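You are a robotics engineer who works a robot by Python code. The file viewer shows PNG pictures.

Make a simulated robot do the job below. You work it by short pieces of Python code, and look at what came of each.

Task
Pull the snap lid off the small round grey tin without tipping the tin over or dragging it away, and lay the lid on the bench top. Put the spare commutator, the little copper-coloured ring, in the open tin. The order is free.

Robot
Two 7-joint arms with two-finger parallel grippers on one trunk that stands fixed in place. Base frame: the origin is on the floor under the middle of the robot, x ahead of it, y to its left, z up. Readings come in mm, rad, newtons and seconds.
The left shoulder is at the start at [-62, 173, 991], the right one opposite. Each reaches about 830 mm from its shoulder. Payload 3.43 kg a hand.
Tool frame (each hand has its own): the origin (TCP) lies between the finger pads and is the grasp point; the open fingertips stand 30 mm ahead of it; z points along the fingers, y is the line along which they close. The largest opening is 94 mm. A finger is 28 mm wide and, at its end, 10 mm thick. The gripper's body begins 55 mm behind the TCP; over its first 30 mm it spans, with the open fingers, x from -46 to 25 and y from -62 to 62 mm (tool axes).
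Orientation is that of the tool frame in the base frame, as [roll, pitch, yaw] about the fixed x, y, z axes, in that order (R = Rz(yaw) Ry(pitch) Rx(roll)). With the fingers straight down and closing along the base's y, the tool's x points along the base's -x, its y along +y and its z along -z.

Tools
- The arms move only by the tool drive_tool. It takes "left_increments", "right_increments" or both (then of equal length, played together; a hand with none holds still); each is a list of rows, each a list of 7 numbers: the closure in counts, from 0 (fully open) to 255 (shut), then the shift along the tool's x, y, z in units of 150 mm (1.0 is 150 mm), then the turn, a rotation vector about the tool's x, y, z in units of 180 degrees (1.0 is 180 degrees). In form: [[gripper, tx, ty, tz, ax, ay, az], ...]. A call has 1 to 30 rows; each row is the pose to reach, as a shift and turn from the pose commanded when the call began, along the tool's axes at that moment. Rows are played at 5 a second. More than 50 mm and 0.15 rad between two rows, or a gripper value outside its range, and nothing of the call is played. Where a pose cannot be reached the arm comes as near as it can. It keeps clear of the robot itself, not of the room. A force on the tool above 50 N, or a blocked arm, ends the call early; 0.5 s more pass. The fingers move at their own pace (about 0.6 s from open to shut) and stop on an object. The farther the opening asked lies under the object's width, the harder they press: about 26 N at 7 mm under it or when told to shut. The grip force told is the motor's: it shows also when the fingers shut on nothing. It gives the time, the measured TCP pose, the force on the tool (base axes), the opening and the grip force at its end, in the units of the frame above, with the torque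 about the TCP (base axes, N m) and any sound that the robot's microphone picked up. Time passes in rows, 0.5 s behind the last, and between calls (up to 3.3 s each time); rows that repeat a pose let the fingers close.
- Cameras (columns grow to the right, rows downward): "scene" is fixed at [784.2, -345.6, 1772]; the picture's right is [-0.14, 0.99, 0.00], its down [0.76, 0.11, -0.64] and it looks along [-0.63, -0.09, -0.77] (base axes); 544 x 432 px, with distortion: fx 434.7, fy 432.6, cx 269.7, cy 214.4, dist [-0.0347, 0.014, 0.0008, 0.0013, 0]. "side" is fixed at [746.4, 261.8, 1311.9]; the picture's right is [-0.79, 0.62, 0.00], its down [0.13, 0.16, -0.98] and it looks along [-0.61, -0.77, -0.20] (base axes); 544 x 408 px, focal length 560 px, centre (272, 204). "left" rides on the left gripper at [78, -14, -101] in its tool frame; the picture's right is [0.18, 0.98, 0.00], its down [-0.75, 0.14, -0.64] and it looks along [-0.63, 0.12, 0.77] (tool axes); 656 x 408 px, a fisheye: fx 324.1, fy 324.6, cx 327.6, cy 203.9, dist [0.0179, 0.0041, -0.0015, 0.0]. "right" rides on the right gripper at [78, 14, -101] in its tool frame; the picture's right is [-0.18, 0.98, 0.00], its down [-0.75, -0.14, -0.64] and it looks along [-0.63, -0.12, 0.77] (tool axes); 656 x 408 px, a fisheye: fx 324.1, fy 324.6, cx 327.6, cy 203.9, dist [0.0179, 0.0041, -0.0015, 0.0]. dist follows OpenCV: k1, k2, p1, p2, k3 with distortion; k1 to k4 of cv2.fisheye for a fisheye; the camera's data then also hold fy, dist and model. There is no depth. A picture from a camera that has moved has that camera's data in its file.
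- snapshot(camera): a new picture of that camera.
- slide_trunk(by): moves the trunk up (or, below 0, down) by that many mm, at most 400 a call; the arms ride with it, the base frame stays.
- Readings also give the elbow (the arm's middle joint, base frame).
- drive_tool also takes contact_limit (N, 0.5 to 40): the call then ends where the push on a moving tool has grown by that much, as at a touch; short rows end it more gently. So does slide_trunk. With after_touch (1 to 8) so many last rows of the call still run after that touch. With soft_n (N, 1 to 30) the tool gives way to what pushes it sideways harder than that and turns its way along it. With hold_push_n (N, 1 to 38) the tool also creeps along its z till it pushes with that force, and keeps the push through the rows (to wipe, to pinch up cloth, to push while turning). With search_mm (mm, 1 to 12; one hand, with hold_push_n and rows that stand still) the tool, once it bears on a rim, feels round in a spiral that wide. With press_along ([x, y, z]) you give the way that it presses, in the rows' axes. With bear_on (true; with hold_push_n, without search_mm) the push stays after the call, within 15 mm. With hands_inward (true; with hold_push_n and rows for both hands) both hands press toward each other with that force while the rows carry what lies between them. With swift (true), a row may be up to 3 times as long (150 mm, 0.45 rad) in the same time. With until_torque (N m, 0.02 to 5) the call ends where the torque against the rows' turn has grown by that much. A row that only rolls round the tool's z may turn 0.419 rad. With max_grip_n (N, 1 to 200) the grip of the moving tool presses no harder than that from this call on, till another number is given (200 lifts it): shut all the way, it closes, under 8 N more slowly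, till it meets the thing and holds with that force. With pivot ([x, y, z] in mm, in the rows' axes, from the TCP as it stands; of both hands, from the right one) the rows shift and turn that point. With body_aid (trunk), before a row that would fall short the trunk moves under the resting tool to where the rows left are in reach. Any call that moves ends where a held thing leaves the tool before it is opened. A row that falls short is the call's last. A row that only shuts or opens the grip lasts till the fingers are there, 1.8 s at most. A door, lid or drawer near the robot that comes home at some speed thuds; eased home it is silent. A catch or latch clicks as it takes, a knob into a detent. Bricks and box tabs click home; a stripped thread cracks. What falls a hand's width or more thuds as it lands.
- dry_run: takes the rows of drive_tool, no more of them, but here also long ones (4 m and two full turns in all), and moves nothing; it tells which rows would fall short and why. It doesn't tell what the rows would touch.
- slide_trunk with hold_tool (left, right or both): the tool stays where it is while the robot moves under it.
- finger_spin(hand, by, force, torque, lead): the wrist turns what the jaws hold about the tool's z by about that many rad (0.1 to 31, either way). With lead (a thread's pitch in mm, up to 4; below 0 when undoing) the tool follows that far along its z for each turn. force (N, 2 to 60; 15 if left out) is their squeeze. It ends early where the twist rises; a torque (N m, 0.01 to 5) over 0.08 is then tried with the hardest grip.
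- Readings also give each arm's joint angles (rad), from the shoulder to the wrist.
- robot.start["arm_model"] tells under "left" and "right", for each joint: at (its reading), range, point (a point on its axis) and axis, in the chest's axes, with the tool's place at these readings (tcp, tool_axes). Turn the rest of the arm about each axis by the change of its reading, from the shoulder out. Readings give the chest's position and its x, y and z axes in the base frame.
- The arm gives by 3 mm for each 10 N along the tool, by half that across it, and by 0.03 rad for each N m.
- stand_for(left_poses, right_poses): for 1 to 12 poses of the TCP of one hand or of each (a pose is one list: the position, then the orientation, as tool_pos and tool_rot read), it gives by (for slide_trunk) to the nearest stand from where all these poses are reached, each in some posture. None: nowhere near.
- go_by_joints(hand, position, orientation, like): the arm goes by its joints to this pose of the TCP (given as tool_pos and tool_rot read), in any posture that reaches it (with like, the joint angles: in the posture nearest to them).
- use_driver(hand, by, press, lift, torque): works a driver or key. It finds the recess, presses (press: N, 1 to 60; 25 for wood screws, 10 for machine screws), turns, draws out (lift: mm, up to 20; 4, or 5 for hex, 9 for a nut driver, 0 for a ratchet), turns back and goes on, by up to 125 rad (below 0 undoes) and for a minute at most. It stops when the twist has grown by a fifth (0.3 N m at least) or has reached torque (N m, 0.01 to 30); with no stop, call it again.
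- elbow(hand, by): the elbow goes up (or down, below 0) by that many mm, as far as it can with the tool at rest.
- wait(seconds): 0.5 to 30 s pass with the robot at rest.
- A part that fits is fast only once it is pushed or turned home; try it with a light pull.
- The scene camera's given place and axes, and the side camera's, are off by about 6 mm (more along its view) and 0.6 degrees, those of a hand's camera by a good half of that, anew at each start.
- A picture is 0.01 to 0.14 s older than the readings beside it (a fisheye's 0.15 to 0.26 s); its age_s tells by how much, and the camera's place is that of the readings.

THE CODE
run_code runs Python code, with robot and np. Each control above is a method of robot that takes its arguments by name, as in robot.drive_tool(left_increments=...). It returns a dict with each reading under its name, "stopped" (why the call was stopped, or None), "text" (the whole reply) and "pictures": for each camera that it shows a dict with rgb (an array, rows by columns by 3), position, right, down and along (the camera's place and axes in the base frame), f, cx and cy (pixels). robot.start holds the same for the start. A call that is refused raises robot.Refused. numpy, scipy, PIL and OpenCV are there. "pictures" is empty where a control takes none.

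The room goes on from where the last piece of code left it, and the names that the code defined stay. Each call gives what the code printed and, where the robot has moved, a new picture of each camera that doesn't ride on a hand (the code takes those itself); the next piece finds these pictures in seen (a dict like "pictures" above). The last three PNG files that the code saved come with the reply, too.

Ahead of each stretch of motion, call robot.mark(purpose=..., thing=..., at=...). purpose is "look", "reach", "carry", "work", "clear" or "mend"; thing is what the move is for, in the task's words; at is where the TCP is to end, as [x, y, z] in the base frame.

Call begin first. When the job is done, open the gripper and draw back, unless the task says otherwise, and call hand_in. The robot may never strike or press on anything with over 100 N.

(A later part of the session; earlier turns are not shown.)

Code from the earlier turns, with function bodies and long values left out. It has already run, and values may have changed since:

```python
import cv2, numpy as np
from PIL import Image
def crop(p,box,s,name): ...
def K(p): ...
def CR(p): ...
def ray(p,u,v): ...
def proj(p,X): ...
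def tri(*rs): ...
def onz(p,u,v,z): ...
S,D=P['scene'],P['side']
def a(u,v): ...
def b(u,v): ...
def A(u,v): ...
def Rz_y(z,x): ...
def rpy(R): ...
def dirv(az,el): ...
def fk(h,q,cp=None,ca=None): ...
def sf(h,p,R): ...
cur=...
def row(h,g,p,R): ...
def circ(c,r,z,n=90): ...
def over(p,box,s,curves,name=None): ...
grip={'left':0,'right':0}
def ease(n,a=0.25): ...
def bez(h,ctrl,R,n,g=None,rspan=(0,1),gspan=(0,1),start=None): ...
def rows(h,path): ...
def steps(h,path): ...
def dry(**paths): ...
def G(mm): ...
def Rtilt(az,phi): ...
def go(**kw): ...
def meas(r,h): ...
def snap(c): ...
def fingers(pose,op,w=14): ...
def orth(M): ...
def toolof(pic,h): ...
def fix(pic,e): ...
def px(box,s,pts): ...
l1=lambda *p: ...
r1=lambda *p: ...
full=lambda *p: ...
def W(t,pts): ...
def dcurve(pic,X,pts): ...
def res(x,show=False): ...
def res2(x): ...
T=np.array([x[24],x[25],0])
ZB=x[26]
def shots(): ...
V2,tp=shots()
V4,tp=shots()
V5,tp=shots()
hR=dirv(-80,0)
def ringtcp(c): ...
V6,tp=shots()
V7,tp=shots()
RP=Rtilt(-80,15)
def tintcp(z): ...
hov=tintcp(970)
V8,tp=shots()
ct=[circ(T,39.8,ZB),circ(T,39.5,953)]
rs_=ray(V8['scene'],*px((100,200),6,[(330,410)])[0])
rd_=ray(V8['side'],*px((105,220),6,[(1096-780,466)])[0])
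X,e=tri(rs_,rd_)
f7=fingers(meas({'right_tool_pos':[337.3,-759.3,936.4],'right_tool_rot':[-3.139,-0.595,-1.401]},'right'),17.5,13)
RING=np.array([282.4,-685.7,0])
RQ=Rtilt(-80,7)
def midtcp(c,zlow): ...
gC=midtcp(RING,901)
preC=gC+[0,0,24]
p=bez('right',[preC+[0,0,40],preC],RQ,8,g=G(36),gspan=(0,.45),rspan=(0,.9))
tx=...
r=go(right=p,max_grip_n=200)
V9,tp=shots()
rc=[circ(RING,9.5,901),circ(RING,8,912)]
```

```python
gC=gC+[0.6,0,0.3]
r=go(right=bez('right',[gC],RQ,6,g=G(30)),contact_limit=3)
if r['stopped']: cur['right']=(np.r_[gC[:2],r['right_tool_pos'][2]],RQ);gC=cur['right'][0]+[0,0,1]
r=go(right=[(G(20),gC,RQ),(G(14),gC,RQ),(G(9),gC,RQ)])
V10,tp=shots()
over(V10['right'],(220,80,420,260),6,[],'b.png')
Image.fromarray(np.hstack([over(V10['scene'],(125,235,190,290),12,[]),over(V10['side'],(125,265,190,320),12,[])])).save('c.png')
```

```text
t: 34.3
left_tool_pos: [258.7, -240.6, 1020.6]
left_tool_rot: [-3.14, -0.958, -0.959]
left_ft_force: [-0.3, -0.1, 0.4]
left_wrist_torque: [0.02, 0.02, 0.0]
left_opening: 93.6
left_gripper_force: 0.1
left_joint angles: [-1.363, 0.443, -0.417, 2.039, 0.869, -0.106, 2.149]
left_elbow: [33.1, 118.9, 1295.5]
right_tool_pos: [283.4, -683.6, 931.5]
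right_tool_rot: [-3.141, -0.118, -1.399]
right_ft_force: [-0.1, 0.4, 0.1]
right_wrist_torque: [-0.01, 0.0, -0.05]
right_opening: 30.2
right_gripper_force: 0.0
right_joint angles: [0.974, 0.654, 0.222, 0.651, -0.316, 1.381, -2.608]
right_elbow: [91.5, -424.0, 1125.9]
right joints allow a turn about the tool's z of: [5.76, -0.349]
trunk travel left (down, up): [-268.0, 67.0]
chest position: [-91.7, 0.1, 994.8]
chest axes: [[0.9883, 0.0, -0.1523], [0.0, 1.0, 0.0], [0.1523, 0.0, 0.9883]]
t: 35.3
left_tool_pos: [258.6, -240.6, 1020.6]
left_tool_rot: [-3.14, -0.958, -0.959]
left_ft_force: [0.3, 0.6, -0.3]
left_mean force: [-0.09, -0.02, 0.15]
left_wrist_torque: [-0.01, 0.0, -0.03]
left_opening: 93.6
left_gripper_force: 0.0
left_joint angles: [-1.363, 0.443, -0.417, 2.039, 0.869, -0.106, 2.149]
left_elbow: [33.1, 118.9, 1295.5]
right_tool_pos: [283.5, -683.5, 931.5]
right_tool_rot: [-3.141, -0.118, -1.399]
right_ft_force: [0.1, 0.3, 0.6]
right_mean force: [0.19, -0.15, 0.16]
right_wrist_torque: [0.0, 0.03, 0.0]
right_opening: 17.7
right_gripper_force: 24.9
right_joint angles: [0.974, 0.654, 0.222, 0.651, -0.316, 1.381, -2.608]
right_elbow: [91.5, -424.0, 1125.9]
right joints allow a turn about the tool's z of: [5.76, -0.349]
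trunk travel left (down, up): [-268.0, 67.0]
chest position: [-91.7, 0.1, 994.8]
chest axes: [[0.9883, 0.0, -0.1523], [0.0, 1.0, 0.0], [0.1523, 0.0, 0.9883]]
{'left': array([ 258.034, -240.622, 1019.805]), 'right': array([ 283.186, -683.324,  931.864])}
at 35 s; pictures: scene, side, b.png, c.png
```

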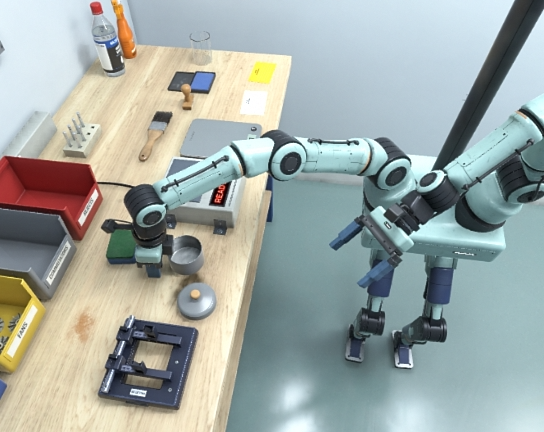

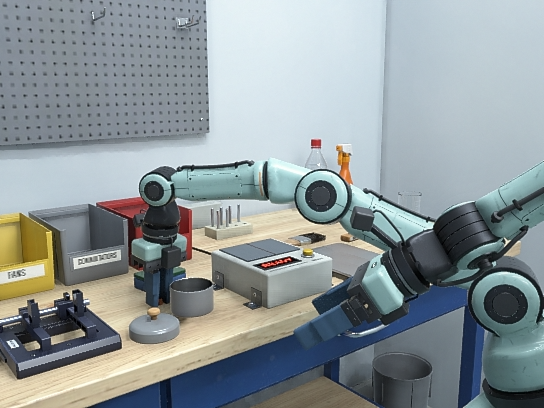

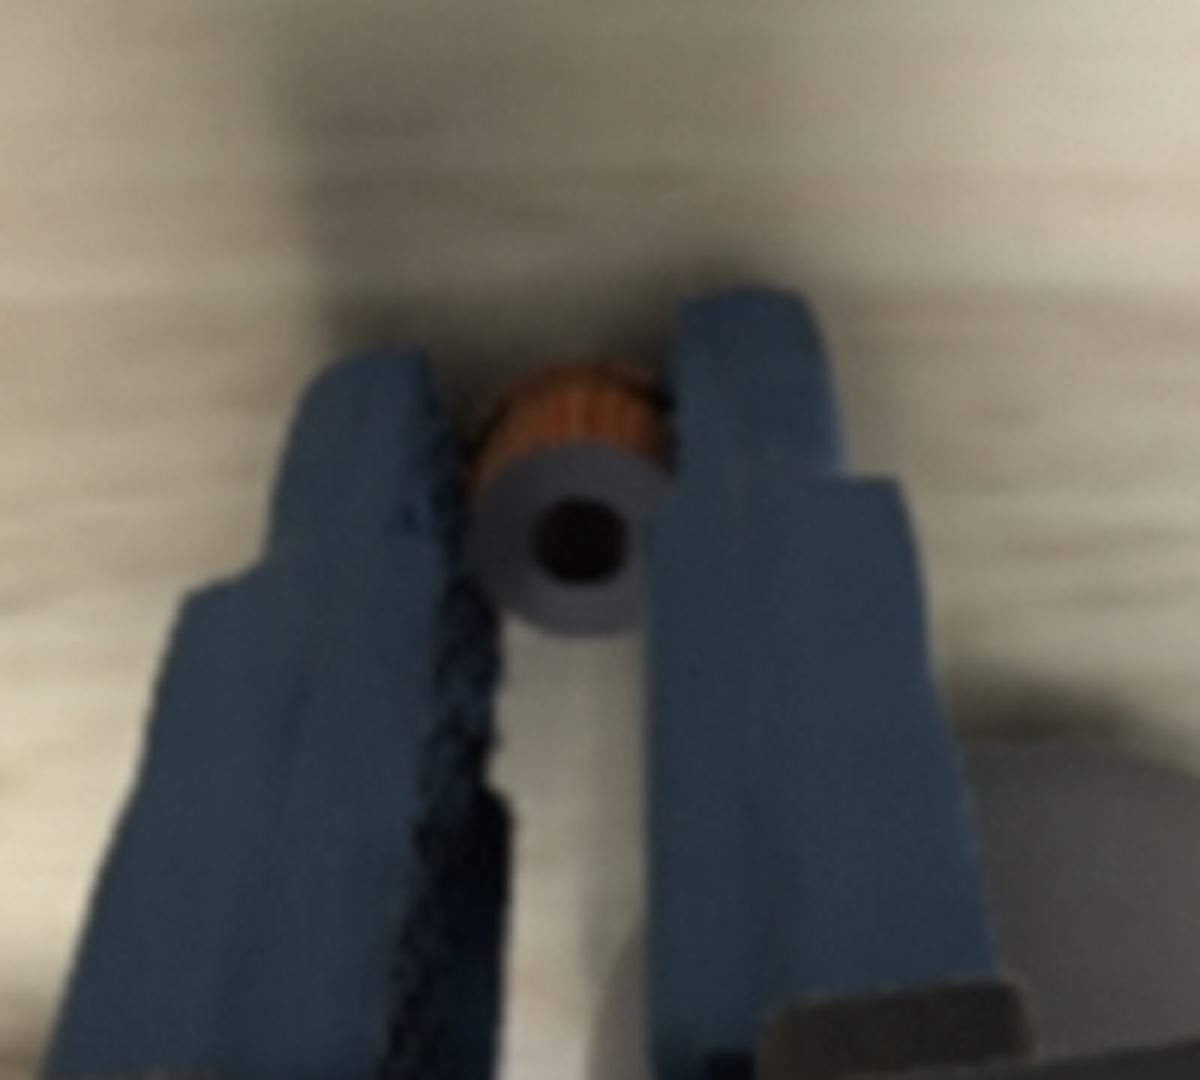

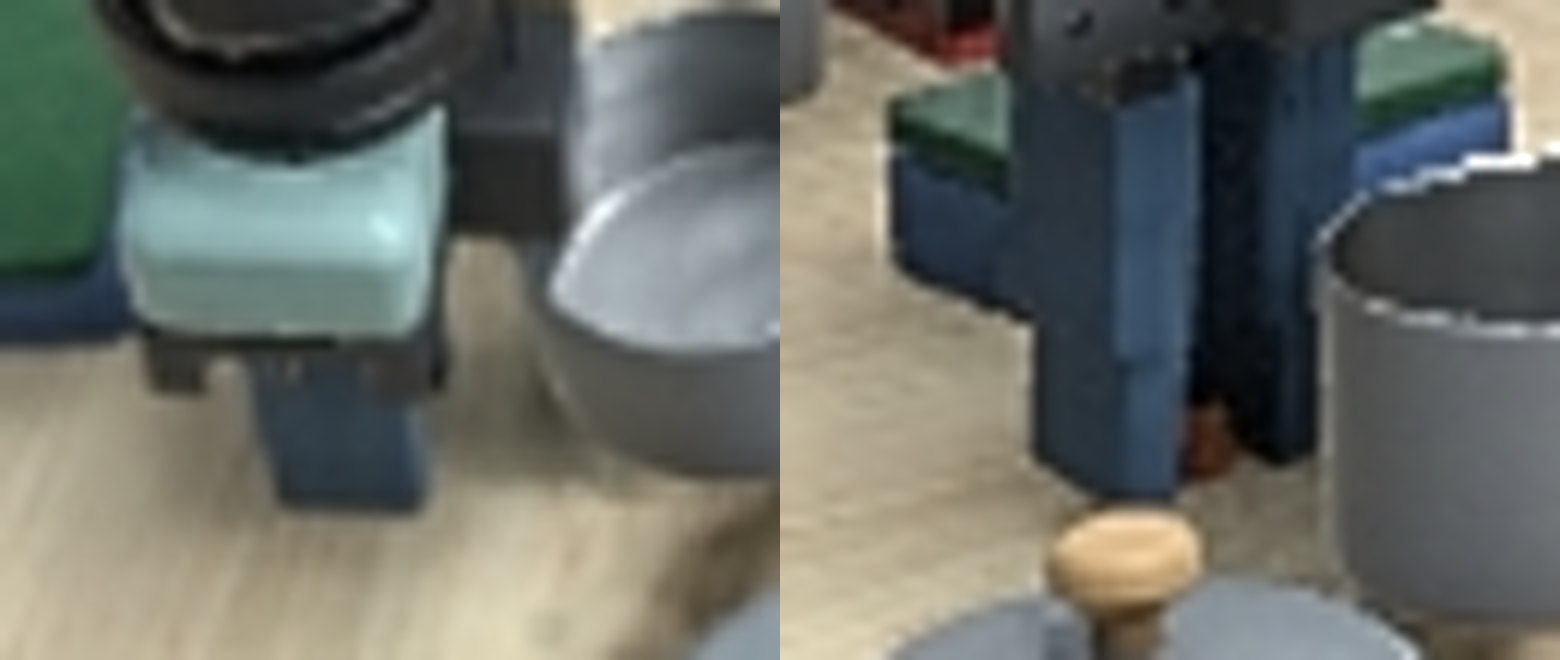

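```python
TC=T+[-0.5,0,0]+2*hR
low=midtcp(TC,925)
p=bez('right',[gC+[0,0,70],gC+[0,0,105],low+[0,0,81],low+[0,0,50],low],RQ,18)
# clearance of finger corners to the tin's wall
pts=np.array([[x_,y_,z_] for x_ in(-14,0,14) for y_ in(-24,-9,0,9,24) for z_ in(32,20,10,0,-10,-20)])
def clear(path):
    o=[]
    for g,pp,R in path:
        Wp=pts@R.T+pp;rad=np.hypot(*(Wp[:,:2]-T[:2]).T)
        o.append(np.hypot(rad-39.3,np.maximum(0,Wp[:,2]-952)).min())
    return np.round(o)
print(clear(p),steps('right',p))
tx=robot.dry_run(right_increments=rows('right',p))['text'];print(tx)
assert 'every row' in tx and clear(p).min()>=7
robot.mark(purpose='carry',thing='spare commutator',at=list(midtcp(TC,903)))
r=go(right=p)
if not r['stopped']:
    r=go(right=[(grip['right'],midtcp(TC,z),RQ) for z in(920,915,911,908,906,904.5,903,902,901)],contact_limit=3)
V11,tp=shots()
over(V11['right'],(0,0,656,408),2,[],'b.png')
Image.fromarray(np.hstack([over(V11['scene'],(100,200,230,310),6,[]),over(V11['side'],(105,220,235,330),6,[])])).save('c.png')
```

```text
[14. 15. 17. 17. 16. 21. 28. 34. 36. 35. 32. 27. 19. 10.  9.  9.  9.  9.] (np.float64(16.4), 0.0)
every row is in reach
t: 39.3
left_tool_pos: [258.7, -240.6, 1020.5]
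left_tool_rot: [-3.14, -0.958, -0.959]
left_ft_force: [-0.2, 0.6, 0.3]
left_wrist_torque: [-0.01, -0.03, 0.01]
left_opening: 93.6
left_gripper_force: 0.0
left_joint angles: [-1.363, 0.443, -0.417, 2.039, 0.869, -0.106, 2.149]
left_elbow: [33.1, 118.9, 1295.5]
right_tool_pos: [243.5, -622.1, 956.0]
right_tool_rot: [-3.141, -0.118, -1.399]
right_ft_force: [-0.3, 1.3, -0.1]
right_wrist_torque: [-0.03, 0.0, -0.01]
right_opening: 17.7
right_gripper_force: 25.2
right_joint angles: [1.028, 0.3, 0.218, 1.236, -0.26, 1.154, -2.548]
right_elbow: [46.4, -373.0, 1220.3]
right joints allow a turn about the tool's z of: [5.76, -0.524]
trunk travel left (down, up): [-268.0, 67.0]
chest position: [-91.7, 0.1, 994.8]
chest axes: [[0.9883, 0.0, -0.1523], [0.0, 1.0, 0.0], [0.1523, 0.0, 0.9883]]
t: 41.8
left_tool_pos: [258.6, -240.6, 1020.5]
left_tool_rot: [-3.14, -0.958, -0.959]
left_ft_force: [0.2, 0.7, -0.1]
left_wrist_torque: [0.0, 0.0, 0.0]
left_opening: 93.6
left_gripper_force: 0.1
left_joint angles: [-1.363, 0.443, -0.417, 2.039, 0.869, -0.106, 2.149]
left_elbow: [33.1, 118.9, 1295.5]
right_tool_pos: [243.9, -619.4, 934.9]
right_tool_rot: [-3.141, -0.118, -1.399]
right_ft_force: [-0.6, -0.3, 1.2]
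right_wrist_torque: [0.01, 0.01, -0.02]
right_opening: 17.7
right_gripper_force: 25.6
right_joint angles: [1.028, 0.314, 0.213, 1.283, -0.265, 1.094, -2.538]
right_elbow: [49.6, -381.9, 1217.6]
right joints allow a turn about the tool's z of: [6.283, -0.524]
trunk travel left (down, up): [-268.0, 67.0]
chest position: [-91.8, 0.1, 994.8]
chest axes: [[0.9883, 0.0, -0.1523], [0.0, 1.0, 0.0], [0.1523, 0.0, 0.9883]]
stopped in row 9 (right hand): the force on the tool changed by as much as was asked; the commanded pose now lies on the row's line, as far along as the tool got
{'left': array([ 258.028, -240.622, 1019.805]), 'right': array([ 244.647, -619.647,  934.734])}
at 42 s; pictures: scene, side, b.png, c.png
```

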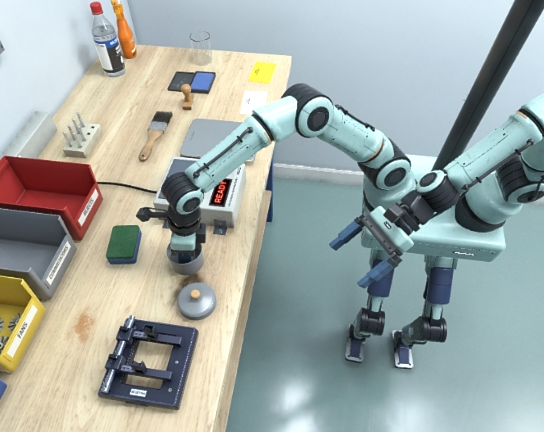

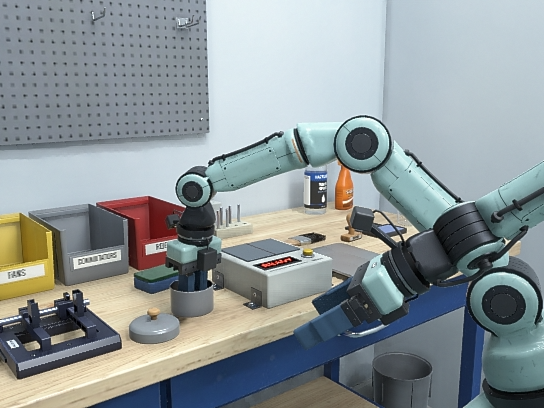

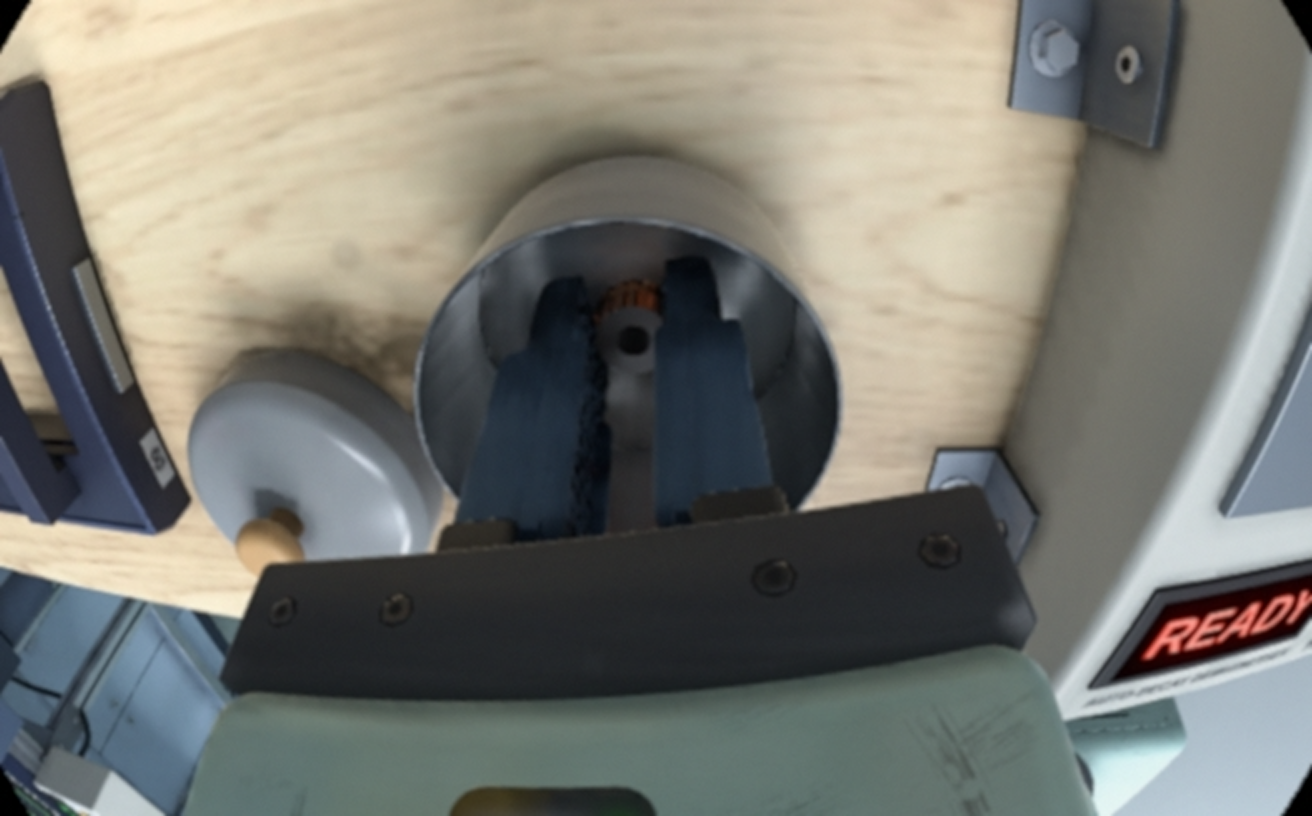

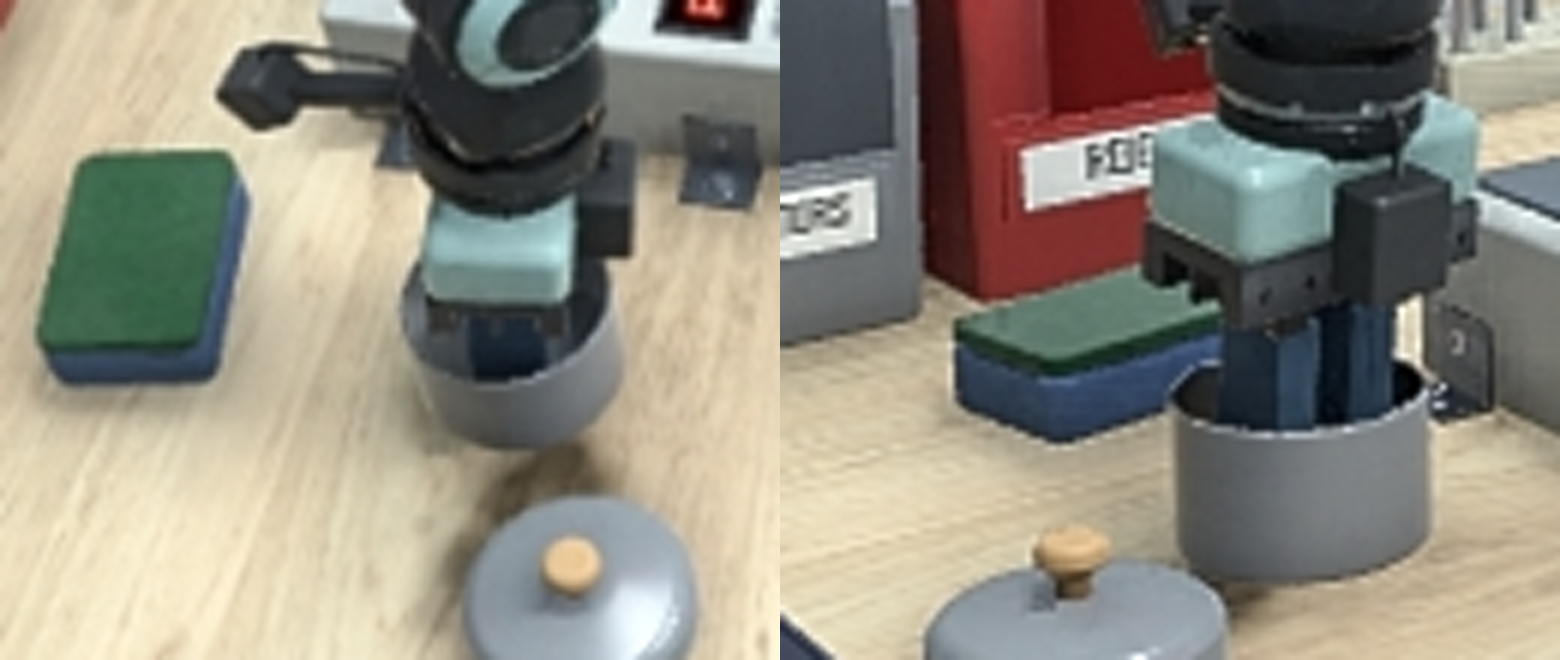

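```python
p0=np.r_[midtcp(TC,903)[:2],934.8];cur['right']=(p0,RQ)
end=p0+[-3,22,165]
robot.mark(purpose='clear',thing='spare commutator',at=list(end))
p=[(G(22),p0,RQ),(G(25),p0,RQ)];grip['right']=G(25)
p+=bez('right',[p0+[0,0,90],end],RQ,11,g=0,gspan=(.55,1))
tx=robot.dry_run(right_increments=rows('right',p))['text'];print(tx,steps('right',p))
assert 'every row' in tx
r=go(right=p)
V12,tp=shots()
over(V12['right'],(0,0,656,408),2,[circ(T,39.8,ZB)],'b.png')
Image.fromarray(np.hstack([over(V12['scene'],(100,215,230,325),6,[circ(T,39.8,ZB)]),over(V12['side'],(105,240,235,350),6,[circ(T,39.8,ZB)])])).save('c.png')
Image.fromarray(np.hstack([cv2.resize(S['rgb'][:,:300],None,fx=2,fy=2),cv2.resize(V12['scene']['rgb'][:,:300],None,fx=2,fy=2)])).save('a.png')
```

```text
every row is in reach (np.float64(20.2), 0.0)
t: 45.1
left_tool_pos: [258.7, -240.6, 1020.5]
left_tool_rot: [-3.14, -0.958, -0.959]
left_ft_force: [-0.1, 0.1, -0.6]
left_wrist_torque: [0.0, 0.01, 0.02]
left_opening: 93.6
left_gripper_force: 0.1
left_joint angles: [-1.363, 0.443, -0.417, 2.039, 0.869, -0.106, 2.149]
left_elbow: [33.1, 118.9, 1295.5]
right_tool_pos: [240.3, -598.7, 1100.5]
right_tool_rot: [-3.141, -0.124, -1.399]
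right_ft_force: [-0.6, 0.2, -0.1]
right_wrist_torque: [0.0, -0.04, -0.01]
right_opening: 93.9
right_gripper_force: 0.0
right_joint angles: [0.956, 0.22, 0.227, 0.897, -0.262, 1.571, -2.571]
right_elbow: [43.6, -355.4, 1237.1]
right joints allow a turn about the tool's z of: [5.585, -0.349]
trunk travel left (down, up): [-268.0, 67.0]
chest position: [-91.7, 0.1, 994.8]
chest axes: [[0.9883, 0.0, -0.1523], [0.0, 1.0, 0.0], [0.1523, 0.0, 0.9883]]
{'left': array([ 258.028, -240.622, 1019.805]), 'right': array([ 241.977, -599.253, 1100.843])}
at 45 s; pictures: scene, side, b.png, c.png, a.png
```

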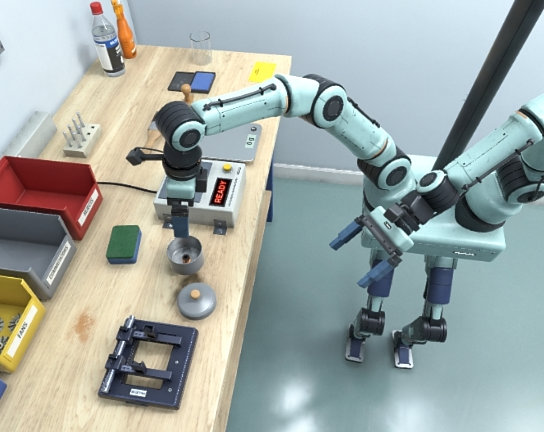

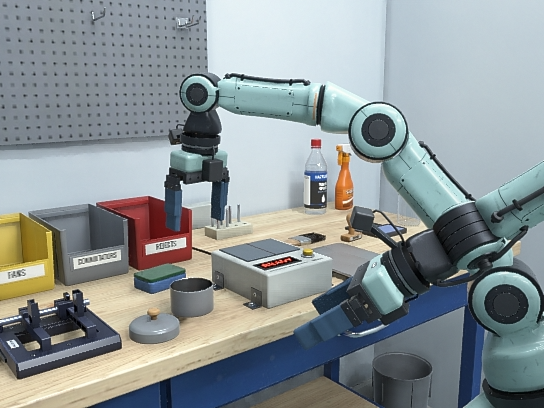

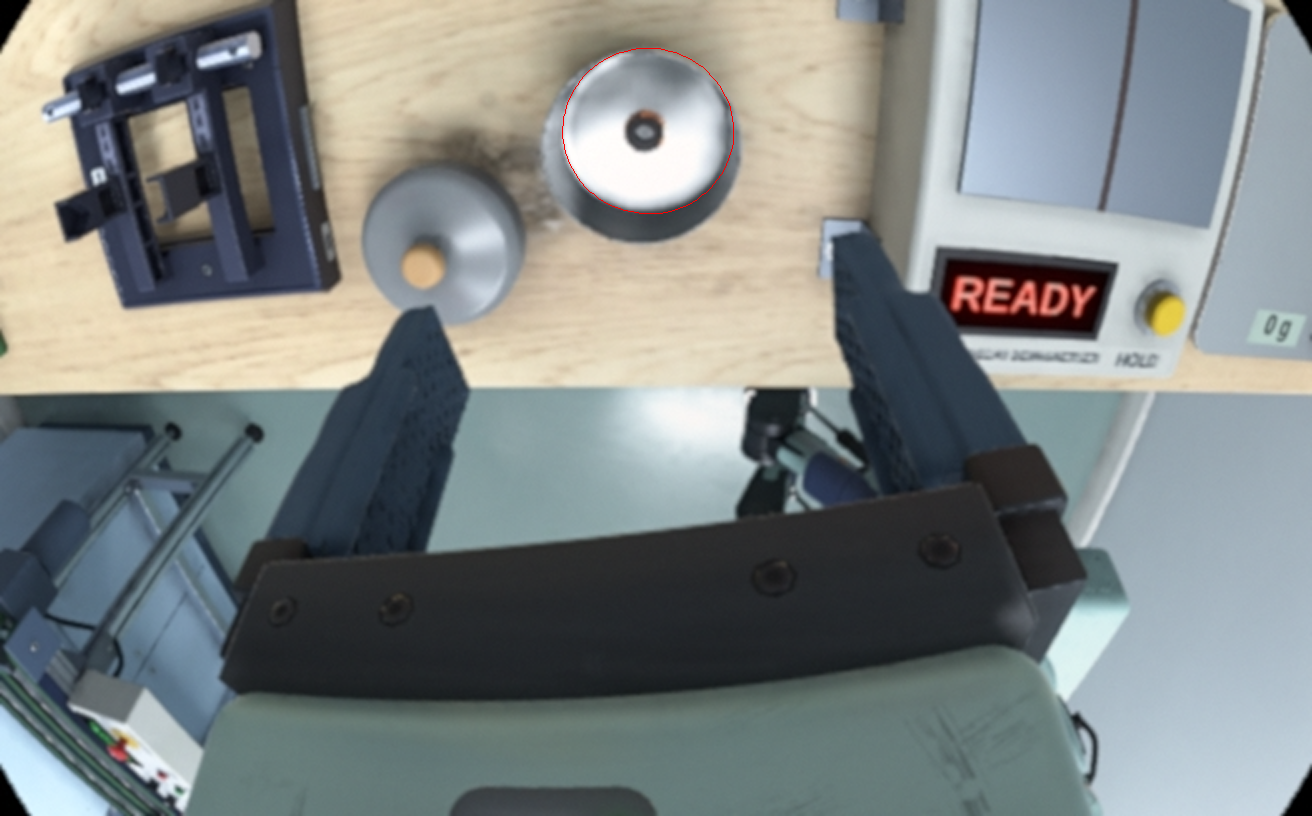

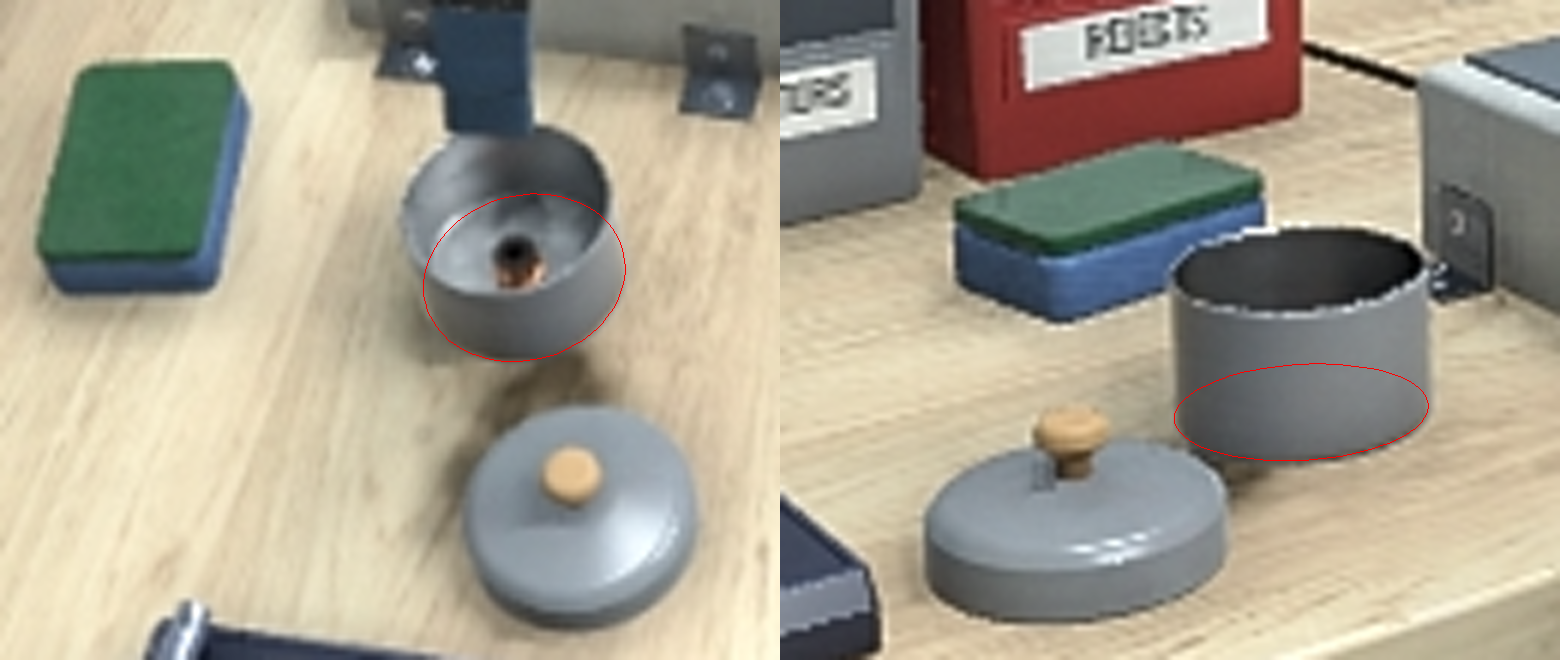

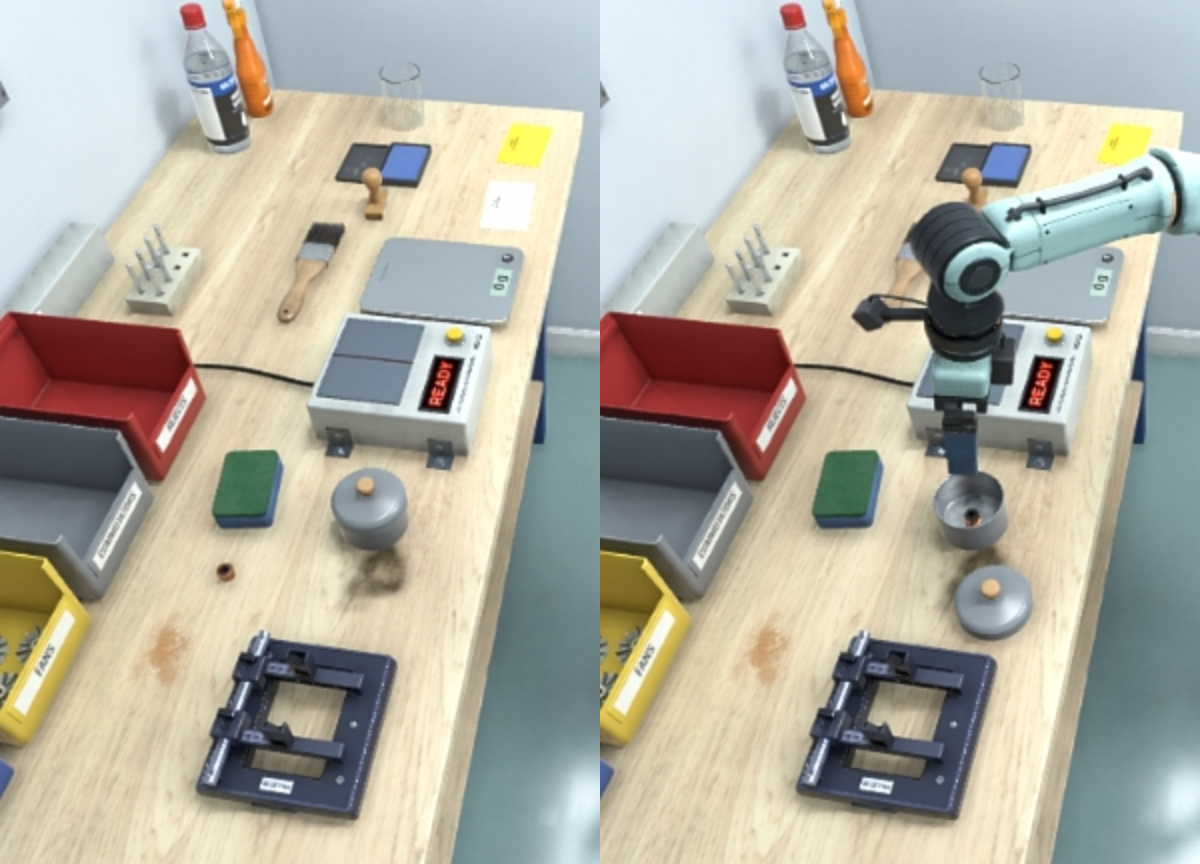

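Request:
hand_in()

```text
Handed in.
```

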